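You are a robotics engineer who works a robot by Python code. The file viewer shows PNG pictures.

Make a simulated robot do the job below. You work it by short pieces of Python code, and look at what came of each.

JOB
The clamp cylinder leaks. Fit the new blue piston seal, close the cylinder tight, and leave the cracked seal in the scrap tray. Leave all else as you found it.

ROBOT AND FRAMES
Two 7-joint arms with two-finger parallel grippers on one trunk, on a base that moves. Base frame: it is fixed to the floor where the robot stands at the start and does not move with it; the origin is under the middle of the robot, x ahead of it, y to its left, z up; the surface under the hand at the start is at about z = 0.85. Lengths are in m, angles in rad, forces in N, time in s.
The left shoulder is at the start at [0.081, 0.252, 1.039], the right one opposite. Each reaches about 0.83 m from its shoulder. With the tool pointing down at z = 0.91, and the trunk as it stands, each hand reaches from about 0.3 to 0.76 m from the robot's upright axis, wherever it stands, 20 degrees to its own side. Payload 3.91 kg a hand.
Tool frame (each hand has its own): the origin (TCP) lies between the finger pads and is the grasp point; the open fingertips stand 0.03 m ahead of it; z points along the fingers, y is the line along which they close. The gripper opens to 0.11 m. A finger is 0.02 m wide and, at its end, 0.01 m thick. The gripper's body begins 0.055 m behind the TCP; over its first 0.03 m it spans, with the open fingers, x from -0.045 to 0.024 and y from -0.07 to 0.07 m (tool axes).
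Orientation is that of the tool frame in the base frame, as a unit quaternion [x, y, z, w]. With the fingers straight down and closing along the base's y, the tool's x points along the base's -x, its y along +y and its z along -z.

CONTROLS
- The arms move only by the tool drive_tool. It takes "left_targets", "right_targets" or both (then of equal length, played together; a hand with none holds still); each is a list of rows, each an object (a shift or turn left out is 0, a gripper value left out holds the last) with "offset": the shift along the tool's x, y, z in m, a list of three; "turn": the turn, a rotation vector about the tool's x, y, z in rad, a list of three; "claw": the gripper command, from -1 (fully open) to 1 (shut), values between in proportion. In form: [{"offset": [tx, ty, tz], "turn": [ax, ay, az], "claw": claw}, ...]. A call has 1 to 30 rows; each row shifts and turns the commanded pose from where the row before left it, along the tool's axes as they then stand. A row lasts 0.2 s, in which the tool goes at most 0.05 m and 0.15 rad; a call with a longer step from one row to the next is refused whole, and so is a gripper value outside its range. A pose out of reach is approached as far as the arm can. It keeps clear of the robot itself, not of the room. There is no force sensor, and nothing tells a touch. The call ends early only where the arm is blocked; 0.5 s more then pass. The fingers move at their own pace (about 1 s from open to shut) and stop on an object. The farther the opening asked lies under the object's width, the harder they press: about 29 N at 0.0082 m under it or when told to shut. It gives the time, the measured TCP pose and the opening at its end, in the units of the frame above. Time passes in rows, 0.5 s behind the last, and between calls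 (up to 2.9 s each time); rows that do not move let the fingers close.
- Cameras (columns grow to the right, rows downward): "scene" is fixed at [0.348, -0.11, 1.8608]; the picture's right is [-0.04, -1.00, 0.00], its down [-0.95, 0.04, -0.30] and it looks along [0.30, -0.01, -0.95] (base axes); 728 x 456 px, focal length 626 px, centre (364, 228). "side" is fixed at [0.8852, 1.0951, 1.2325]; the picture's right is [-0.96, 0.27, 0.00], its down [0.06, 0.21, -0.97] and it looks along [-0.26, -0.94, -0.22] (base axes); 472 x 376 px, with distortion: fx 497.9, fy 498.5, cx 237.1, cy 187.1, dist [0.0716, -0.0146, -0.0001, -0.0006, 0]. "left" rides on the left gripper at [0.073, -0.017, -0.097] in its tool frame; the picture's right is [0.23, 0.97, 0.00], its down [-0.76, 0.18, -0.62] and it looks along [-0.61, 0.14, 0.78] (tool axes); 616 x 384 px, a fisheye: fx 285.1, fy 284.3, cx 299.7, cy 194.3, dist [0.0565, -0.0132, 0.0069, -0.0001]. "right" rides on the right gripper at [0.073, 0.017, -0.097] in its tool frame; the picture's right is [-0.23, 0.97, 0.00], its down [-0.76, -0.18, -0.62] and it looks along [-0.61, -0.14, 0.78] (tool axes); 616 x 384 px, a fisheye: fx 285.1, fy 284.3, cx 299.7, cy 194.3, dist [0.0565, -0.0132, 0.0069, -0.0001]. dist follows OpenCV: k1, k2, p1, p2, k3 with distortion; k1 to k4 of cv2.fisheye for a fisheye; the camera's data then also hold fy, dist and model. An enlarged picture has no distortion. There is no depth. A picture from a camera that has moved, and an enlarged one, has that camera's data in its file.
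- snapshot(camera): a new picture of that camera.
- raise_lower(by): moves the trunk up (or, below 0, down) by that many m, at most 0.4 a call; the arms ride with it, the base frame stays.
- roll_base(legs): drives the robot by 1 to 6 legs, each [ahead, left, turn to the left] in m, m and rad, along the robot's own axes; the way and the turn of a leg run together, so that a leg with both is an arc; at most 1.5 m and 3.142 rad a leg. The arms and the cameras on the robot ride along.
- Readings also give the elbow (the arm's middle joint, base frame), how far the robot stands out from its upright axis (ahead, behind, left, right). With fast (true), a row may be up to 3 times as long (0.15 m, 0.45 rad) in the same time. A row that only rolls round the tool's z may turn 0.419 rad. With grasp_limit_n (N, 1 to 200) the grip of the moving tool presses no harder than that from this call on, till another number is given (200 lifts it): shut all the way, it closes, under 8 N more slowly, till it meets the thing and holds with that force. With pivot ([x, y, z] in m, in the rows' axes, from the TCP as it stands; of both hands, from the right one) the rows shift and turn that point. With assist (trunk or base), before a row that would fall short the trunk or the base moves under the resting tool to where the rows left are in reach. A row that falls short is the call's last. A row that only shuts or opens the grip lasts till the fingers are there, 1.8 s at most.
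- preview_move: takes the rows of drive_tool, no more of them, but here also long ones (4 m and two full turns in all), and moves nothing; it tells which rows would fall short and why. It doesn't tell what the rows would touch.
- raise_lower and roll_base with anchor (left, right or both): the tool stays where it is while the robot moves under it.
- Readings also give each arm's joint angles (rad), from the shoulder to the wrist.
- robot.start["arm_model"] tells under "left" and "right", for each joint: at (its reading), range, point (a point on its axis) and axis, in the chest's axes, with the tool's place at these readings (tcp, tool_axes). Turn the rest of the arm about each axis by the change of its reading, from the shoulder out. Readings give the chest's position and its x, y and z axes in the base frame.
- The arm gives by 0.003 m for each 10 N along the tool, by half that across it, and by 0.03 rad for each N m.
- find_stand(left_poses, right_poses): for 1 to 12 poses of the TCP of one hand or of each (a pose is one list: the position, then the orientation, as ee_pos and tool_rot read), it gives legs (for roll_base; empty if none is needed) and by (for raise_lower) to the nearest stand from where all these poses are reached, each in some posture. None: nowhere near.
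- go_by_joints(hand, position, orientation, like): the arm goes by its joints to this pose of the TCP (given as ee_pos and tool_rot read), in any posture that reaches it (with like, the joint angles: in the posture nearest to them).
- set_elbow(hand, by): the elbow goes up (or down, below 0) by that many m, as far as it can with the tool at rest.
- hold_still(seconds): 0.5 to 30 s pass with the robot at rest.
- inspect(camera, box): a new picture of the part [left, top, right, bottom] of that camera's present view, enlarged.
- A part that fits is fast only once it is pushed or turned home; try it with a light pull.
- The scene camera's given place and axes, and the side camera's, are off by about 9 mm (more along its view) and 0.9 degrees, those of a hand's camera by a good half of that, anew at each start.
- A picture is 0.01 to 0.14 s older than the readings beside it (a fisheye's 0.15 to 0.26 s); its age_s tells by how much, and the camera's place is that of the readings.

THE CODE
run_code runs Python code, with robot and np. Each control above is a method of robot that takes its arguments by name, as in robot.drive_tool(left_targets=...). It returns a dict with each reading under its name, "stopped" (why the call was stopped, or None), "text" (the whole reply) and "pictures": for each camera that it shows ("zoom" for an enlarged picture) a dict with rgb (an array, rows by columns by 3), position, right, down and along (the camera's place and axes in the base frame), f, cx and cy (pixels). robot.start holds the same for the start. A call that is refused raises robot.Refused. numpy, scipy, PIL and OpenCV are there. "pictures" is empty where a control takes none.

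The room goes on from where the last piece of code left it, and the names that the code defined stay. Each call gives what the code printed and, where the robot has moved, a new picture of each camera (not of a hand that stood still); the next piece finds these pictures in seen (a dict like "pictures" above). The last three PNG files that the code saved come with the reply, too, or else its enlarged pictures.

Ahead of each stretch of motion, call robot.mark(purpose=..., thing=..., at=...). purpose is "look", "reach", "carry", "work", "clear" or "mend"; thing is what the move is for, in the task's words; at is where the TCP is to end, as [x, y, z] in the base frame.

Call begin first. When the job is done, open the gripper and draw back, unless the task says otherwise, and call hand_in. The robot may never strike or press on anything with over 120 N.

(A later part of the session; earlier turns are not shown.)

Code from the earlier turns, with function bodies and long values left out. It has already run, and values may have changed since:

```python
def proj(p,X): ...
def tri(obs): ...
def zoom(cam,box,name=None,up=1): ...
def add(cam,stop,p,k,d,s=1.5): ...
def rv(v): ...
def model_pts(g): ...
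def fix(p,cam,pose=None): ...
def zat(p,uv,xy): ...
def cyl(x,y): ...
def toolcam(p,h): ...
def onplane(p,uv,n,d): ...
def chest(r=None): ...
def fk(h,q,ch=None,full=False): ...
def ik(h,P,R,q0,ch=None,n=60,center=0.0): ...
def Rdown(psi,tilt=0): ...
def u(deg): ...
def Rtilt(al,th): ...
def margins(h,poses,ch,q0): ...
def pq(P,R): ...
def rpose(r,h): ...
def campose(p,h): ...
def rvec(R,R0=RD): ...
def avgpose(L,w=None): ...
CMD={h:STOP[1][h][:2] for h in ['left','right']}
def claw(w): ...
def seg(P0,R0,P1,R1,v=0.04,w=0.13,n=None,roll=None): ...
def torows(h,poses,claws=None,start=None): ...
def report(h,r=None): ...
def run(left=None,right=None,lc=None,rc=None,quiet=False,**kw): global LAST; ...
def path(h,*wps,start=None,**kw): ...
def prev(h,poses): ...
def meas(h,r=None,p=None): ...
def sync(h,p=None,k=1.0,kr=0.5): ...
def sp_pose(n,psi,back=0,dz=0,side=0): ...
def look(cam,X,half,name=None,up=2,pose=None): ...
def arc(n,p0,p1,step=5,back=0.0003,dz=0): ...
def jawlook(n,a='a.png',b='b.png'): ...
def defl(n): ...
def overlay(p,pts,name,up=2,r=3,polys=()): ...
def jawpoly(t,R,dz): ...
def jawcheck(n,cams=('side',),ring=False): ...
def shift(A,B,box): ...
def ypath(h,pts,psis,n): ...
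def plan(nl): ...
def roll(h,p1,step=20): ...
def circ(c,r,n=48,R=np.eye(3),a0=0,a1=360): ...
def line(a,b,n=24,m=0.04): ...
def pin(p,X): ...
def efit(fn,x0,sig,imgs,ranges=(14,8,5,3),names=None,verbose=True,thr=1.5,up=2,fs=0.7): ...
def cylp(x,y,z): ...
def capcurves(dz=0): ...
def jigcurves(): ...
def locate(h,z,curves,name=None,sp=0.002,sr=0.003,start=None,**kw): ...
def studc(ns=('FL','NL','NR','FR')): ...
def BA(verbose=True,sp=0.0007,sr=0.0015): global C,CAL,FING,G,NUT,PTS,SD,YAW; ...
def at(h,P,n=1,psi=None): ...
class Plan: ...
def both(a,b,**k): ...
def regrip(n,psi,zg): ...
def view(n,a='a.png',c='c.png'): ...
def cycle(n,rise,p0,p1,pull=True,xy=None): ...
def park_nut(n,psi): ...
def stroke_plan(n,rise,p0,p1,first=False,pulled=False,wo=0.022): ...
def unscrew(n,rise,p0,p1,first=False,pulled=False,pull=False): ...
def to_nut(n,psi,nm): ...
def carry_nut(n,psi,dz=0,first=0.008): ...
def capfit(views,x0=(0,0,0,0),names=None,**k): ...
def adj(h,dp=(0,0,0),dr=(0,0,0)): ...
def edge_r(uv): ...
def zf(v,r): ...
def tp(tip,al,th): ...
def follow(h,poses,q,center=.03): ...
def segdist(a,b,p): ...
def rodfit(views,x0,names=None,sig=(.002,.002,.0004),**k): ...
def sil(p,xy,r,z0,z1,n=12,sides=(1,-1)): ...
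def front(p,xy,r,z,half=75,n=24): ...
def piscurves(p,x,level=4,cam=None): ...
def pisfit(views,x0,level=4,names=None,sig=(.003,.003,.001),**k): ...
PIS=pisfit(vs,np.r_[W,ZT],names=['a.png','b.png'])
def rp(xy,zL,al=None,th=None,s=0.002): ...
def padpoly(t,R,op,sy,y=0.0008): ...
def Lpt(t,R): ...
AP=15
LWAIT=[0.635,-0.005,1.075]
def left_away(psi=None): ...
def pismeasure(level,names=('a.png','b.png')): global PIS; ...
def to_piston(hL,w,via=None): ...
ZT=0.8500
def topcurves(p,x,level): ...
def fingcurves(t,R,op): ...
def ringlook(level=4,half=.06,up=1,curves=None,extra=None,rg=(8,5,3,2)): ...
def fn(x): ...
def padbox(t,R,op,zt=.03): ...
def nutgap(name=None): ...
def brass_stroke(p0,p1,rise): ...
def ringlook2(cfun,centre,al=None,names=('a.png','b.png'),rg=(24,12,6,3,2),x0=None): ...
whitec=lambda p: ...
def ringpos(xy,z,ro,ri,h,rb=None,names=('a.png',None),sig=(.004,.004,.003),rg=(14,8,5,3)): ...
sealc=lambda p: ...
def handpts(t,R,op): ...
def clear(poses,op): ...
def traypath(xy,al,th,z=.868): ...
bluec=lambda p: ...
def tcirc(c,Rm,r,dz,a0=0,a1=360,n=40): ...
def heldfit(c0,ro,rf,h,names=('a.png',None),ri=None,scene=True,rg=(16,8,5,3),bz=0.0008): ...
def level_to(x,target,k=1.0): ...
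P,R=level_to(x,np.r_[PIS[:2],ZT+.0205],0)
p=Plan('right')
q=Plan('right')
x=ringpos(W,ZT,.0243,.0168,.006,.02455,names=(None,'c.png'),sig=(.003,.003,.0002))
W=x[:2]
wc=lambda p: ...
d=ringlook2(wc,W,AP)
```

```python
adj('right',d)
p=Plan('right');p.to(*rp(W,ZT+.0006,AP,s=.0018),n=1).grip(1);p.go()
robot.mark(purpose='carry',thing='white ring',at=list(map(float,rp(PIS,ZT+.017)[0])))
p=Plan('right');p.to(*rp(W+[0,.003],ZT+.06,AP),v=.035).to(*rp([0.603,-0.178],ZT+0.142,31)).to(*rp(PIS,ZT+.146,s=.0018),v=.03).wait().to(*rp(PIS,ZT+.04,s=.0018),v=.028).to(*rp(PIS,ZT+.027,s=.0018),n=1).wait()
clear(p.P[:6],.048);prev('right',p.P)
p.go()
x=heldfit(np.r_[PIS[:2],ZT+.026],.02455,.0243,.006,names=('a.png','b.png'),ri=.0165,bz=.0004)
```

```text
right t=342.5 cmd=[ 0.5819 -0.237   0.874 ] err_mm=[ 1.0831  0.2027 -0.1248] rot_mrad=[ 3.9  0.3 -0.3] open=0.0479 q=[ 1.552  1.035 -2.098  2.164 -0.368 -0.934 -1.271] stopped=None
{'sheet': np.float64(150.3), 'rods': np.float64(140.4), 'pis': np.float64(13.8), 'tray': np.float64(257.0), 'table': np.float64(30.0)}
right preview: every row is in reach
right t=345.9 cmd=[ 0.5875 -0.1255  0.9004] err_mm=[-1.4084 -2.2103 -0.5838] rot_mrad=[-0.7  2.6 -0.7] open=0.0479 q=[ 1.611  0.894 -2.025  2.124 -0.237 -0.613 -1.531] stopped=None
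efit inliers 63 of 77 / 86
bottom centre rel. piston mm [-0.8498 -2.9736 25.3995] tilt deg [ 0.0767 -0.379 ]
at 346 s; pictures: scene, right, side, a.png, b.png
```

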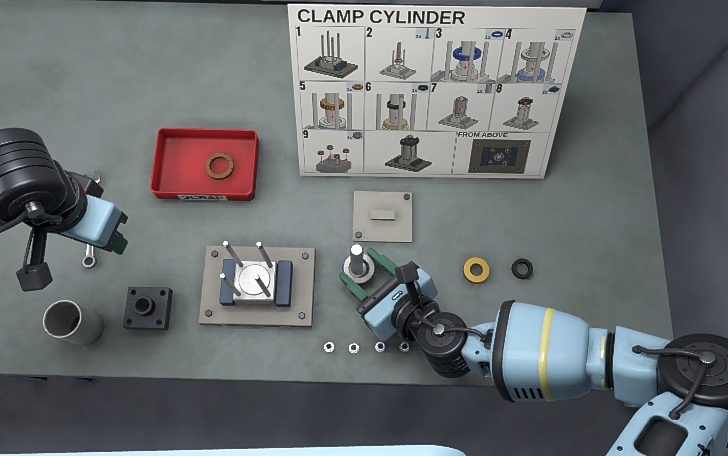

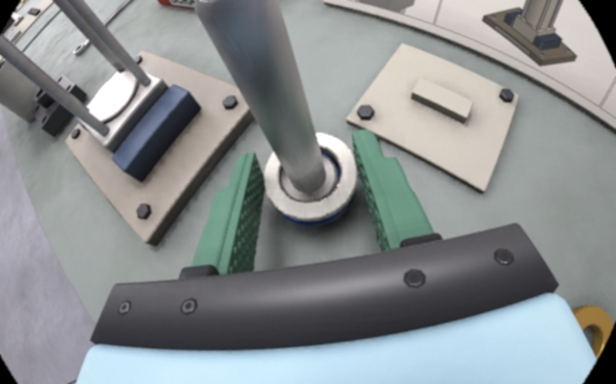

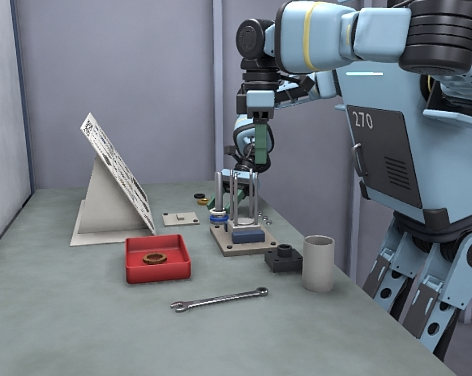

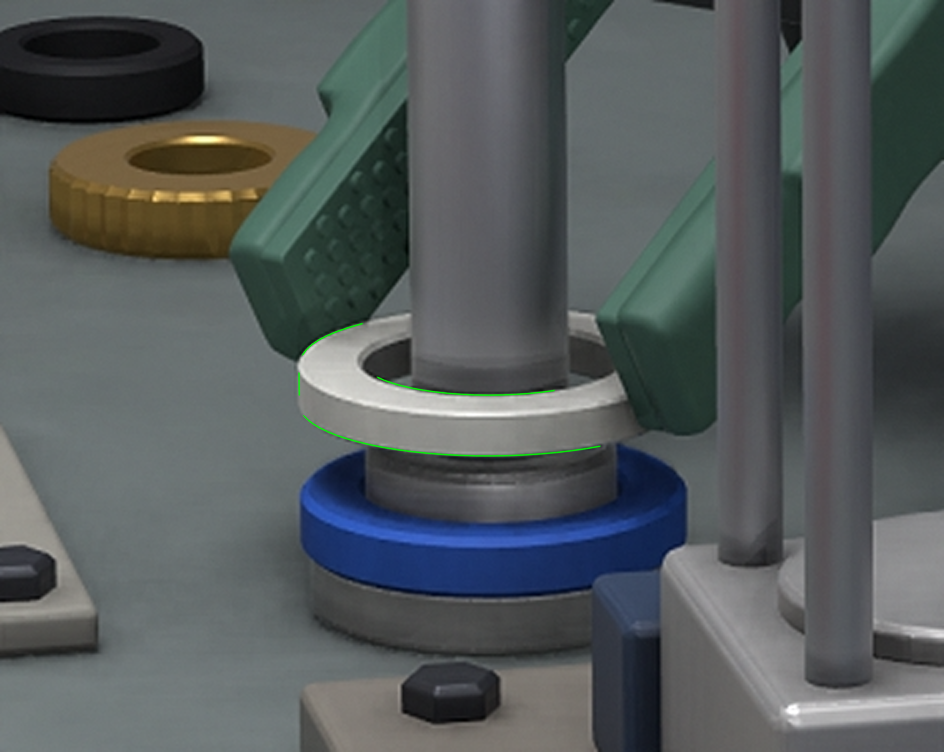

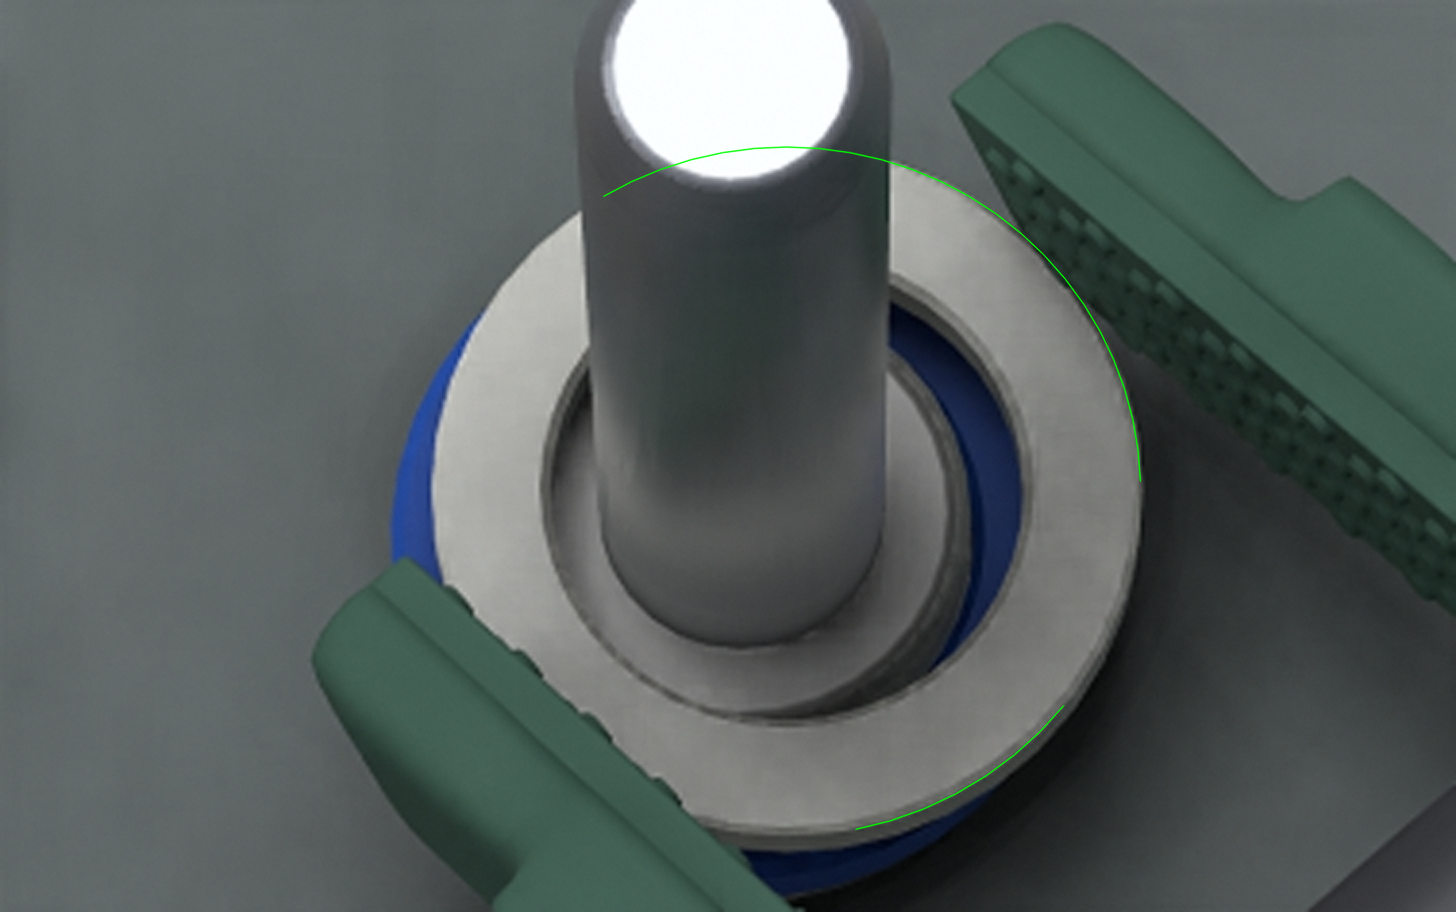

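```python
p=Plan('right');p.to(*level_to(x,np.r_[PIS[:2],ZT+.0235],0),n=1).wait();p.go()
x=heldfit(np.r_[PIS[:2],ZT+.0235],.02455,.0243,.006,names=(None,None),ri=.0165,bz=.0004)
assert np.linalg.norm(x[:2]-PIS[:2])<.0016
P,R=level_to(x,np.r_[PIS[:2],ZT+.021],0)
robot.mark(purpose='work',thing='white ring',at=list(map(float,P+[0,0,-.005])))
p=Plan('right');p.to(P,R,n=1).up(-.0048-.0022,n=2).wait();p.go()
x=heldfit(np.r_[PIS[:2],ZT+.0162],.02455,.0243,.006,names=(None,None),ri=.0165,bz=.0004,rg=(8,5,3))
look('side',np.r_[PIS[:2],.88],.06,'b.png');zoom('right',[215,60,395,240],'c.png',2);None
```

```text
right t=346.6 cmd=[ 0.5883 -0.1225  0.8985] err_mm=[ 0.9064 -2.2187 -1.4295] rot_mrad=[-1.2  2.5 -2.9] open=0.0479 q=[ 1.602  0.881 -2.021  2.114 -0.241 -0.618 -1.527] stopped=None
efit inliers 52 of 64 / 86
bottom centre rel. piston mm [-0.6846 -0.0338 22.1105] tilt deg [1.3807 0.2592]
right t=347.6 cmd=[ 0.589  -0.1225  0.8904] err_mm=[-0.7713 -2.8525  0.0945] rot_mrad=[-1.3  2.2 -3.3] open=0.0479 q=[ 1.581  0.876 -2.014  2.096 -0.262 -0.614 -1.518] stopped=None
efit inliers 60 of 77 / 86
bottom centre rel. piston mm [ 0.3506  0.4112 15.7839] tilt deg [ 0.1117 -0.0972]
at 348 s; pictures: scene, right, side, b.png, c.png
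```

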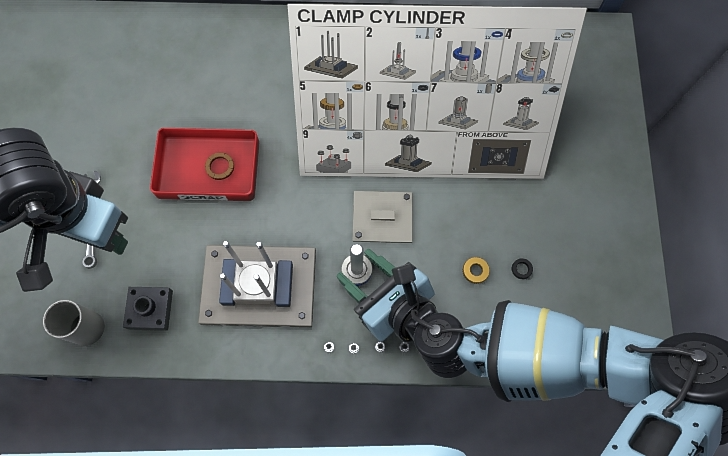

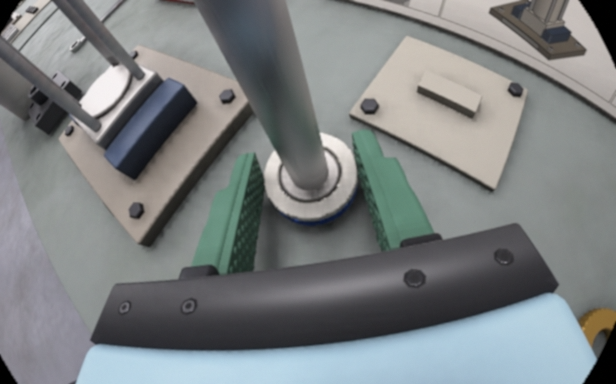

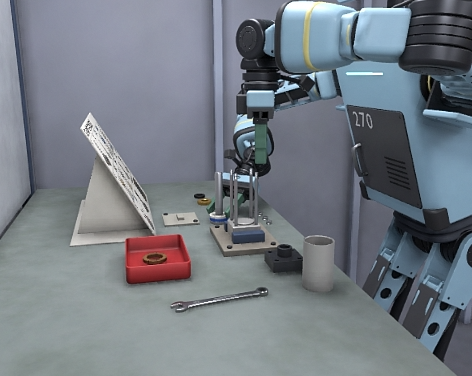

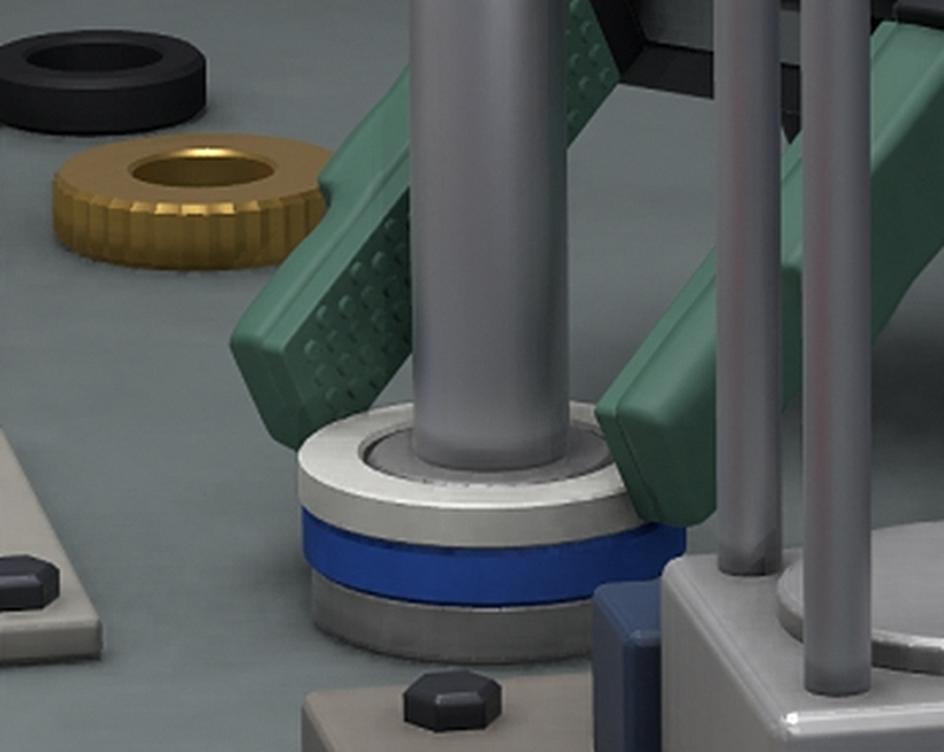

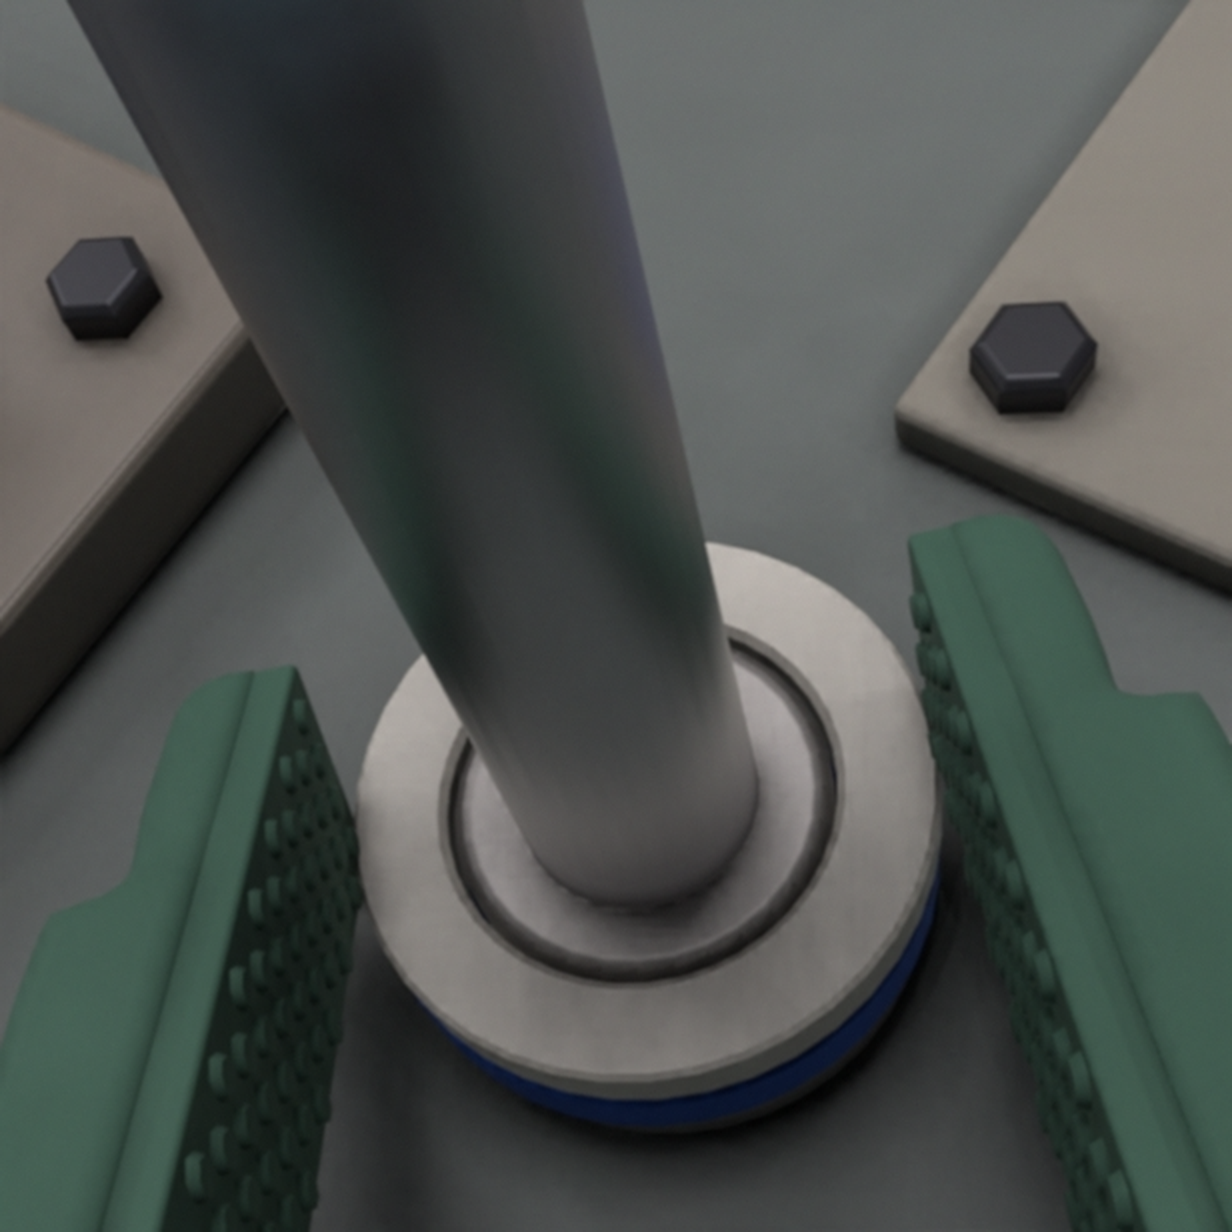

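```python
adj('right',(-0.8,-2.3,-1))
p=Plan('right');p.up(.002,n=1,c=claw(.060)).grip(claw(.060))
zc=fix(look('scene',[.5993,-.3086,.86],.05),'scene')
BR=efit(lambda x:[(zc,[circ(x,.0209),circ(x,.011)])],[.5993,-.3086,.860],(.003,.003,.0001),[zc]);print(BR)
p.to(*rp(PIS,ZT+.024,s=-.032),n=2).to(*rp(PIS[:2]+[-.04,-.065],ZT+.036,30),c=claw(.058)).to(*rp(BR[:2]+[0,.012],ZT+.024,AP,s=-.004)).to(*rp(BR,ZT+.0045,AP),n=1).wait()
clear(p.P[2:],.060);prev('right',p.P)
robot.mark(purpose='reach',thing='brass piston nut',at=list(map(float,p.P[-1][0])))
p.go()
bc=lambda p:[circ(BR,.0209),circ(BR,.011)]
d=ringlook2(bc,BR,AP)
```

```text
efit inliers 89 of 96 / 96
[ 0.5994 -0.3082  0.86  ]
{'sheet': np.float64(136.7), 'rods': np.float64(107.1), 'pis': np.float64(20.3), 'tray': np.float64(211.9), 'table': np.float64(4.2)}
right preview: every row is in reach
right t=350.3 cmd=[ 0.581  -0.3131  0.8779] err_mm=[-0.1535  2.4274  0.5602] rot_mrad=[3.  4.9 3.7] open=0.0576 q=[ 1.497  1.262 -2.007  2.129 -0.443 -0.684 -1.281] stopped=None
efit inliers 96 of 96 / 96
efit inliers 54 of 55 / 62
cmd   h 4.50 s 2.00 left 0.00
hand  h 3.55 s 1.51 left 1.45
side  h 3.65 s 1.39 left 1.22
comb  h 3.70 s 1.44 left 1.44  side lateral resid -0.08
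comb-cmd mm [-0.9166  1.2463 -0.8029] rot [1.6668 2.7799 1.8661]
at 350 s; pictures: scene, right, side, a.png, b.png
```

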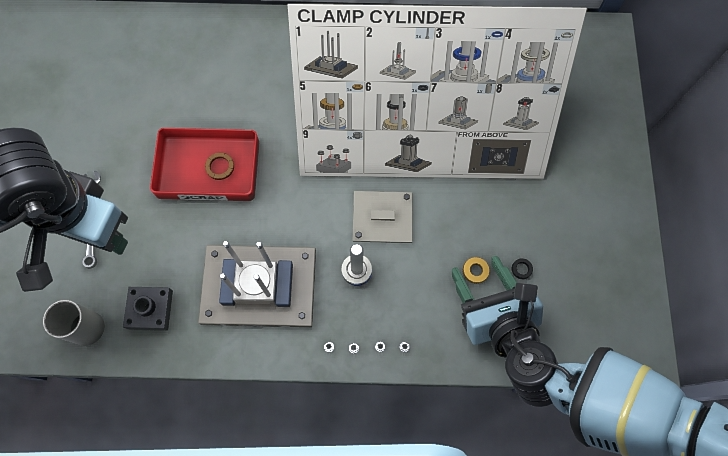

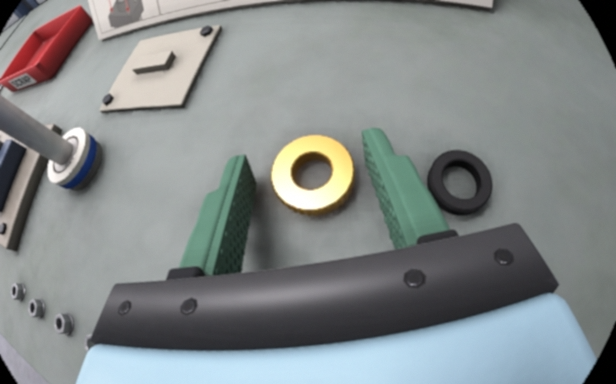

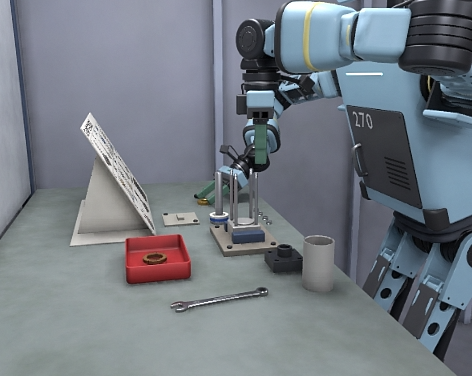

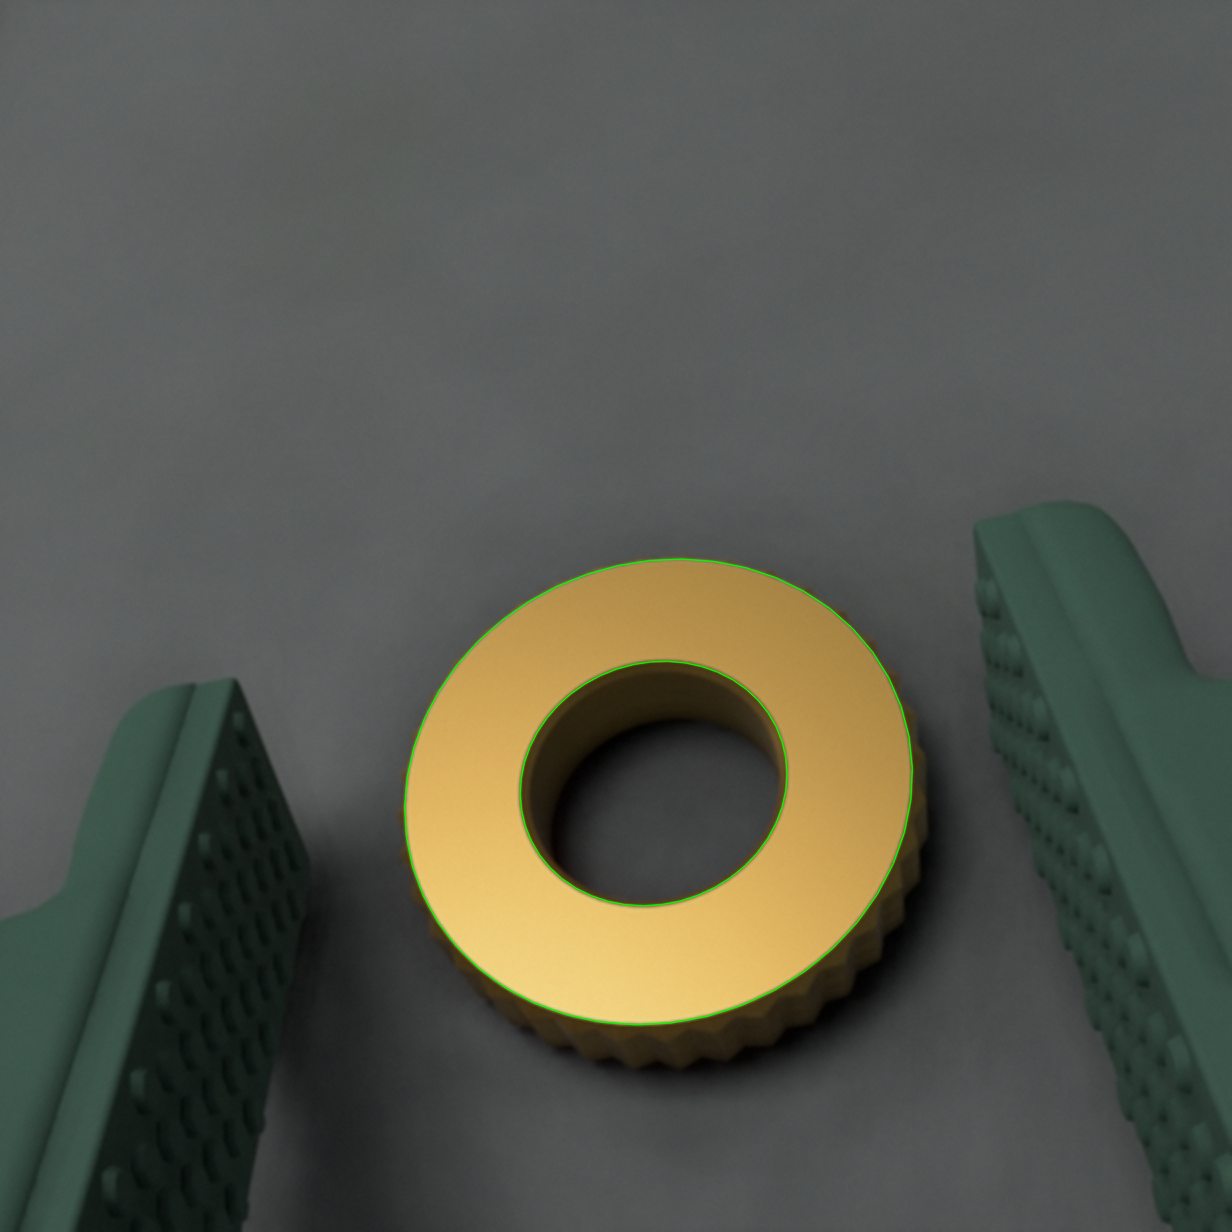

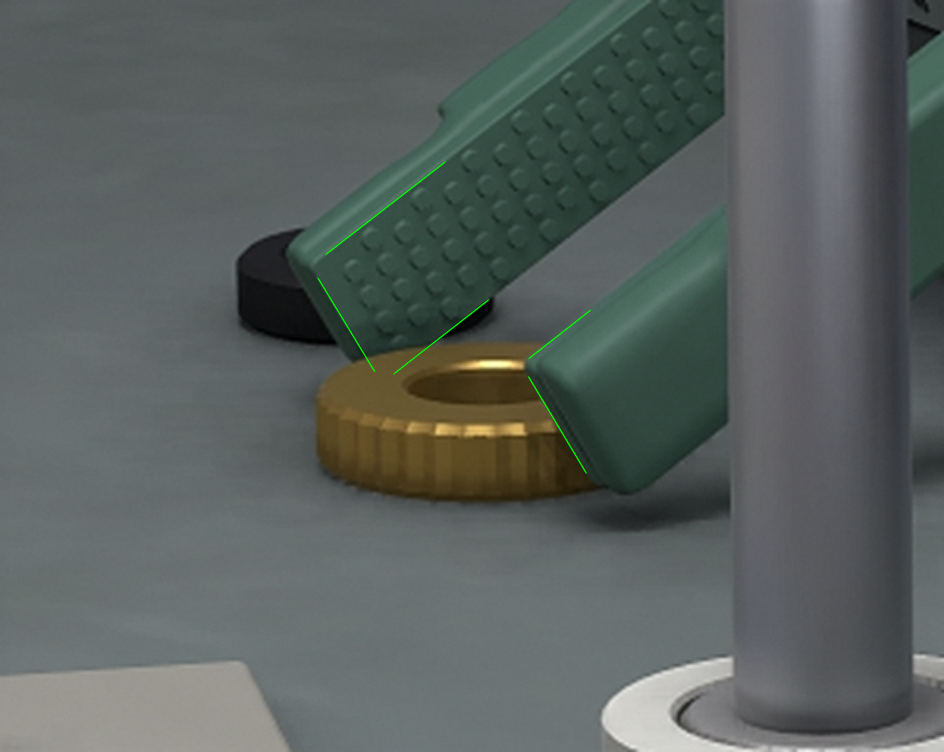

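```python
adj('right',d)
p=Plan('right');p.to(*rp(BR,ZT+.0014,AP,s=.003),n=1).grip(1);p.go()
robot.mark(purpose='carry',thing='brass piston nut',at=list(map(float,rp(PIS,ZT+.03)[0])))
pismeasure(2,names=(None,None));PIS[2]=ZT
p=Plan('right');p.to(*rp(BR[:2]+[0,.02],ZT+.06,AP),v=.035).to(*rp([0.603,-0.185],ZT+0.144,30)).to(*rp(PIS,ZT+.147,s=.003),v=.03).to(*rp(PIS,ZT+.140,s=.003),n=1).wait()
clear(p.P[:7],.048);prev('right',p.P)
p.go()
def nutfit(z0,names=('a.png','b.png'),hole=True,rg=(16,8,5,3),ro=.0209,ri=.011,h=.010,rb=.0213):
    c0=np.r_[PIS[:2],z0];zs=fix(look('side',c0+[0,0,h/2],.06),'side');zc=fix(look('scene',c0+[0,0,h],.05),'scene')
    def fn(x):
        Rm=rv([x[3],x[4],0]);c=x[:3]
        return [(zs,[tcirc(c,Rm,rb,.0004,15,105,24),tcirc(c,Rm,ro,h,-60,-25,8),tcirc(c,Rm,ri,h,30,110,12)]),(zc,[tcirc(c,Rm,ro,h,-100,60,30),tcirc(c,Rm,ro,h,190,250,10),tcirc(c,Rm,ri,h,*((0,360) if hole else (110,250)),30)])]
    x=efit(fn,np.r_[c0,0,0],[.003]*3+[.03]*2,[zs,zc],names=list(names),ranges=rg)
    print('bottom centre rel. piston mm',(x[:3]-np.r_[PIS[:2],ZT])*1e3,'tilt deg',np.degrees(x[3:]));return x
x=nutfit(ZT+.1385,rg=(24,12,6,3))
zoom('right',[215,60,395,240],'c.png',2);None
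```

```text
right t=351.4 cmd=[ 0.5819 -0.3128  0.8748] err_mm=[ 0.4662 -1.4738  0.3774] rot_mrad=[ 1.2  4.9 -3.9] open=0.0431 q=[ 1.492  1.255 -2.004  2.119 -0.443 -0.686 -1.276] stopped=None
efit inliers 104 of 199 / 208
piston [ 0.6022 -0.1129  0.8499] moved mm [-0.0285  0.2236 -0.1357]
{'sheet': np.float64(150.9), 'rods': np.float64(144.5), 'pis': np.float64(16.6), 'tray': np.float64(260.4), 'table': np.float64(30.4)}
right preview: every row is in reach
right t=353.9 cmd=[ 0.5883 -0.1245  1.0134] err_mm=[ 0.9865 -0.1641  1.8951] rot_mrad=[-0.4 -0.3 -2.9] open=0.0431 q=[ 1.897  0.965 -1.981  2.313  0.216 -0.665 -1.766] stopped=None
efit inliers 109 of 114 / 114
bottom centre rel. piston mm [  1.4001  -0.465  139.7177] tilt deg [-0.4648  0.1206]
at 354 s; pictures: scene, right, side, a.png, b.png, c.png
```

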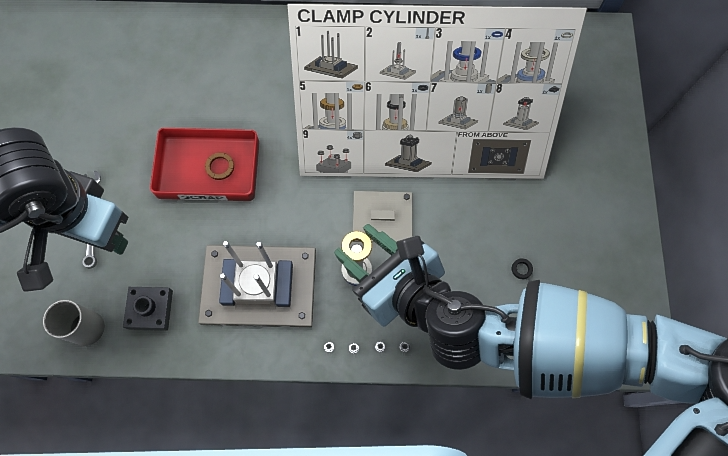

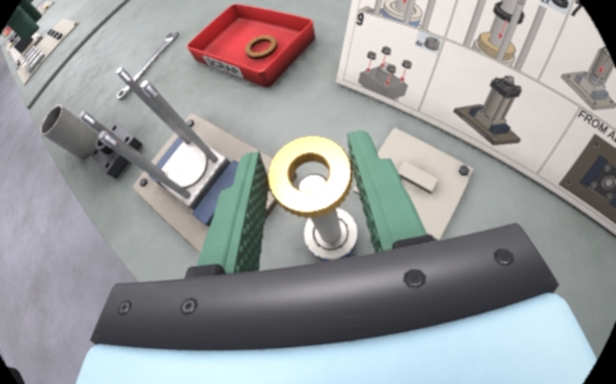

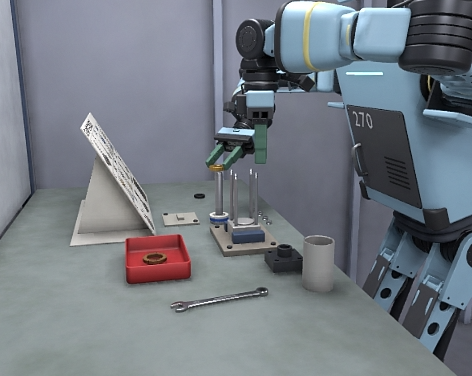

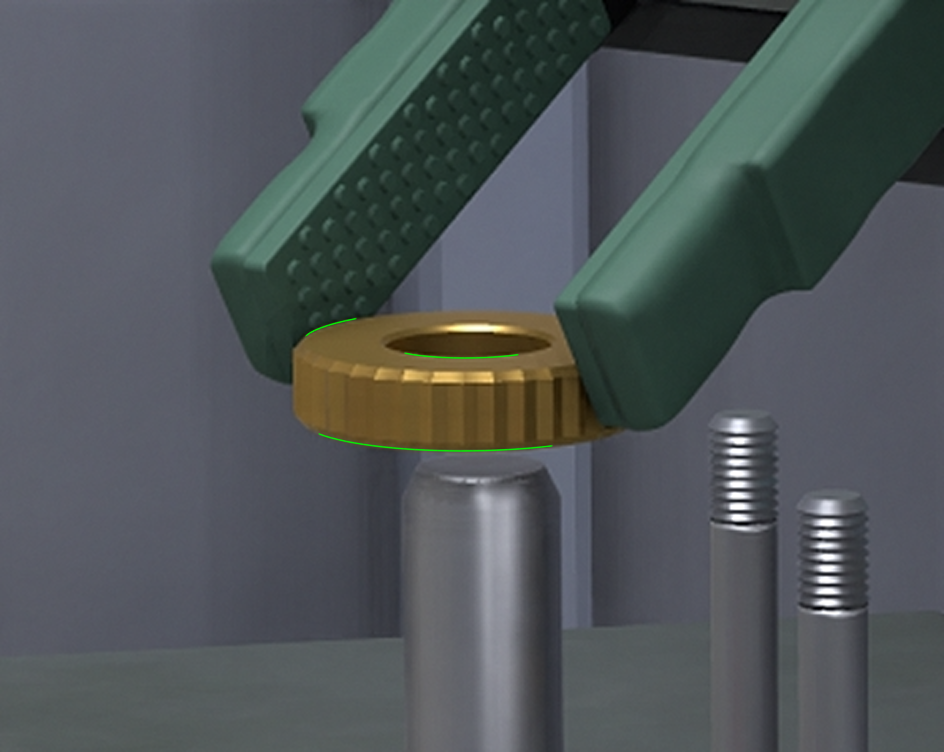

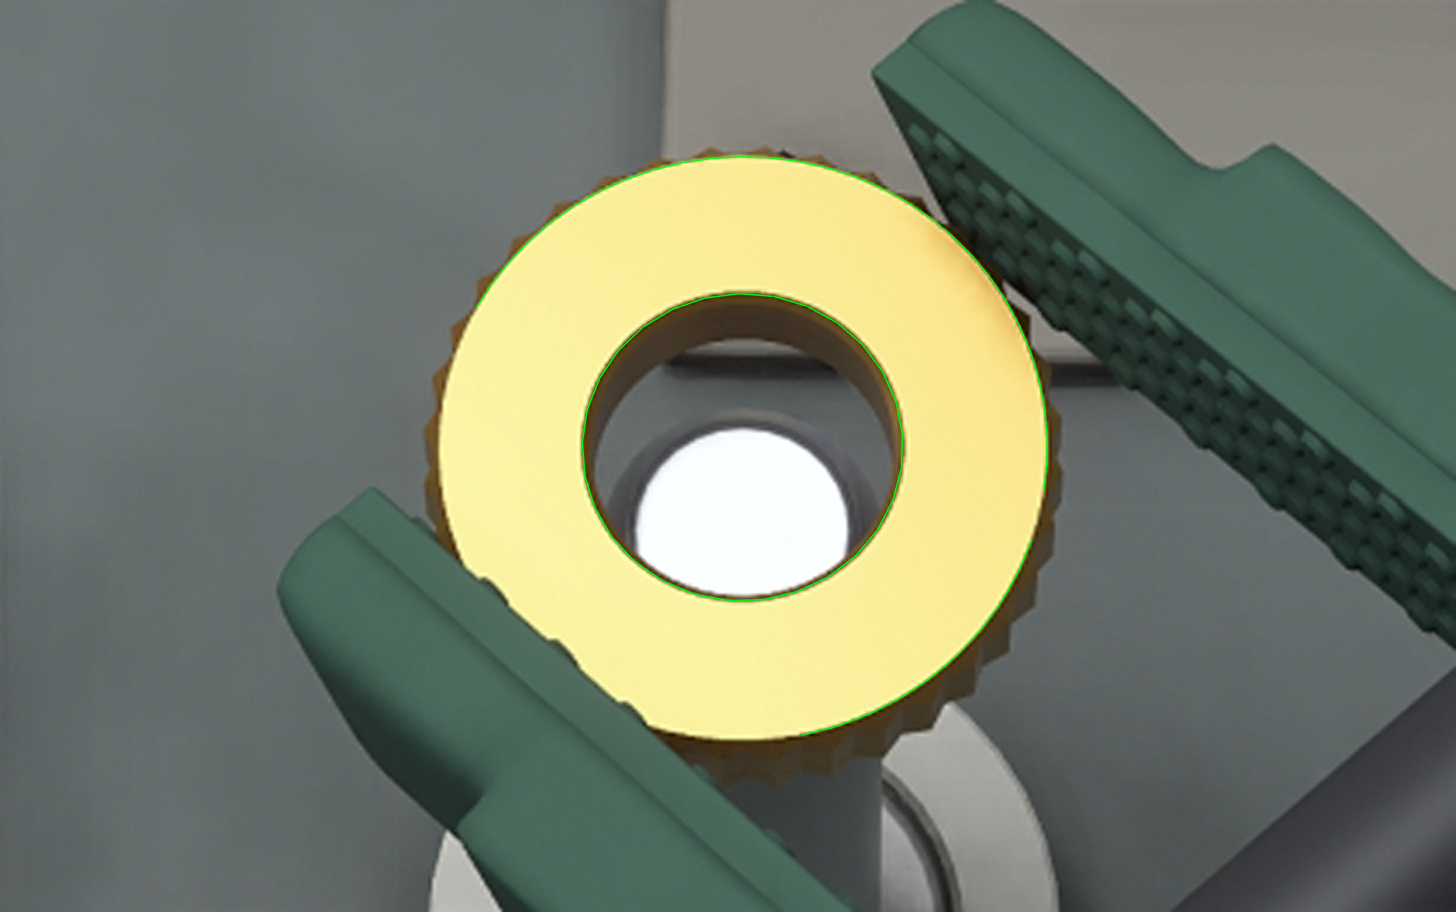

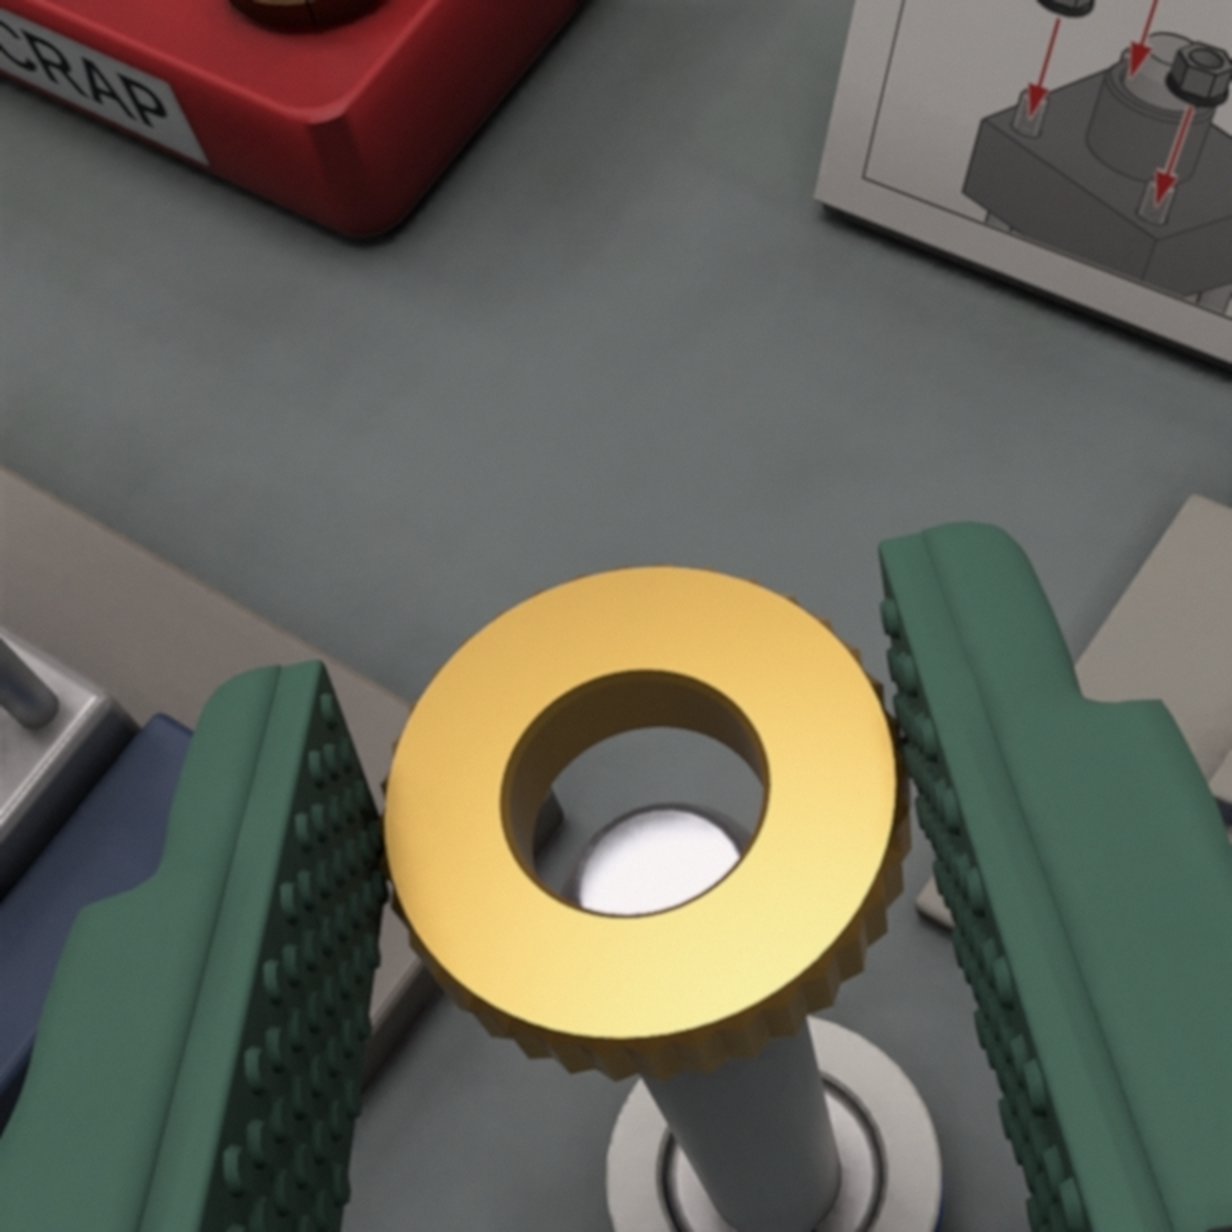

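```python
P,R=level_to(x,np.r_[PIS[:2],ZT+.135],0.7)
a=Plan('right');a.to(P,R,n=1).up(-.012,n=2).up(-.083,v=.022).up(-.009,n=1).wait()
b=Plan('left');b.yaw_to(LWAIT,-45,v=.035)
prev('left',b.P)
both(a,b)
pismeasure(2,names=(None,None));PIS[2]=ZT
x=nutfit(ZT+.031,hole=False)
zoom('right',[215,60,395,240],'c.png',2);None
```

```text
left preview: every row is in reach
left t=356.0 cmd=[ 0.635 -0.005  1.075] err_mm=[-0.6239 -0.9161  0.5807] rot_mrad=[ 2.9 -1.7 -2.1] open=0.0364 q=[ 2.042  0.155 -1.656  1.377 -1.395  1.55  -2.717] stopped=None
right t=356.0 cmd=[ 0.5869 -0.1242  0.9046] err_mm=[ 2.176  -0.5958  0.9382] rot_mrad=[ 3.3  1.7 -2.2] open=0.0431 q=[ 1.531  0.909 -1.916  2.124 -0.173 -0.602 -1.63 ] stopped=None
efit inliers 109 of 178 / 208
piston [ 0.6021 -0.1131  0.8499] moved mm [-0.0872 -0.2031 -0.1047]
efit inliers 101 of 104 / 114
bottom centre rel. piston mm [ 0.1031 -0.4009 29.7077] tilt deg [-0.3139  0.5163]
at 356 s; pictures: scene, right, left, side, a.png, b.png, c.png
```

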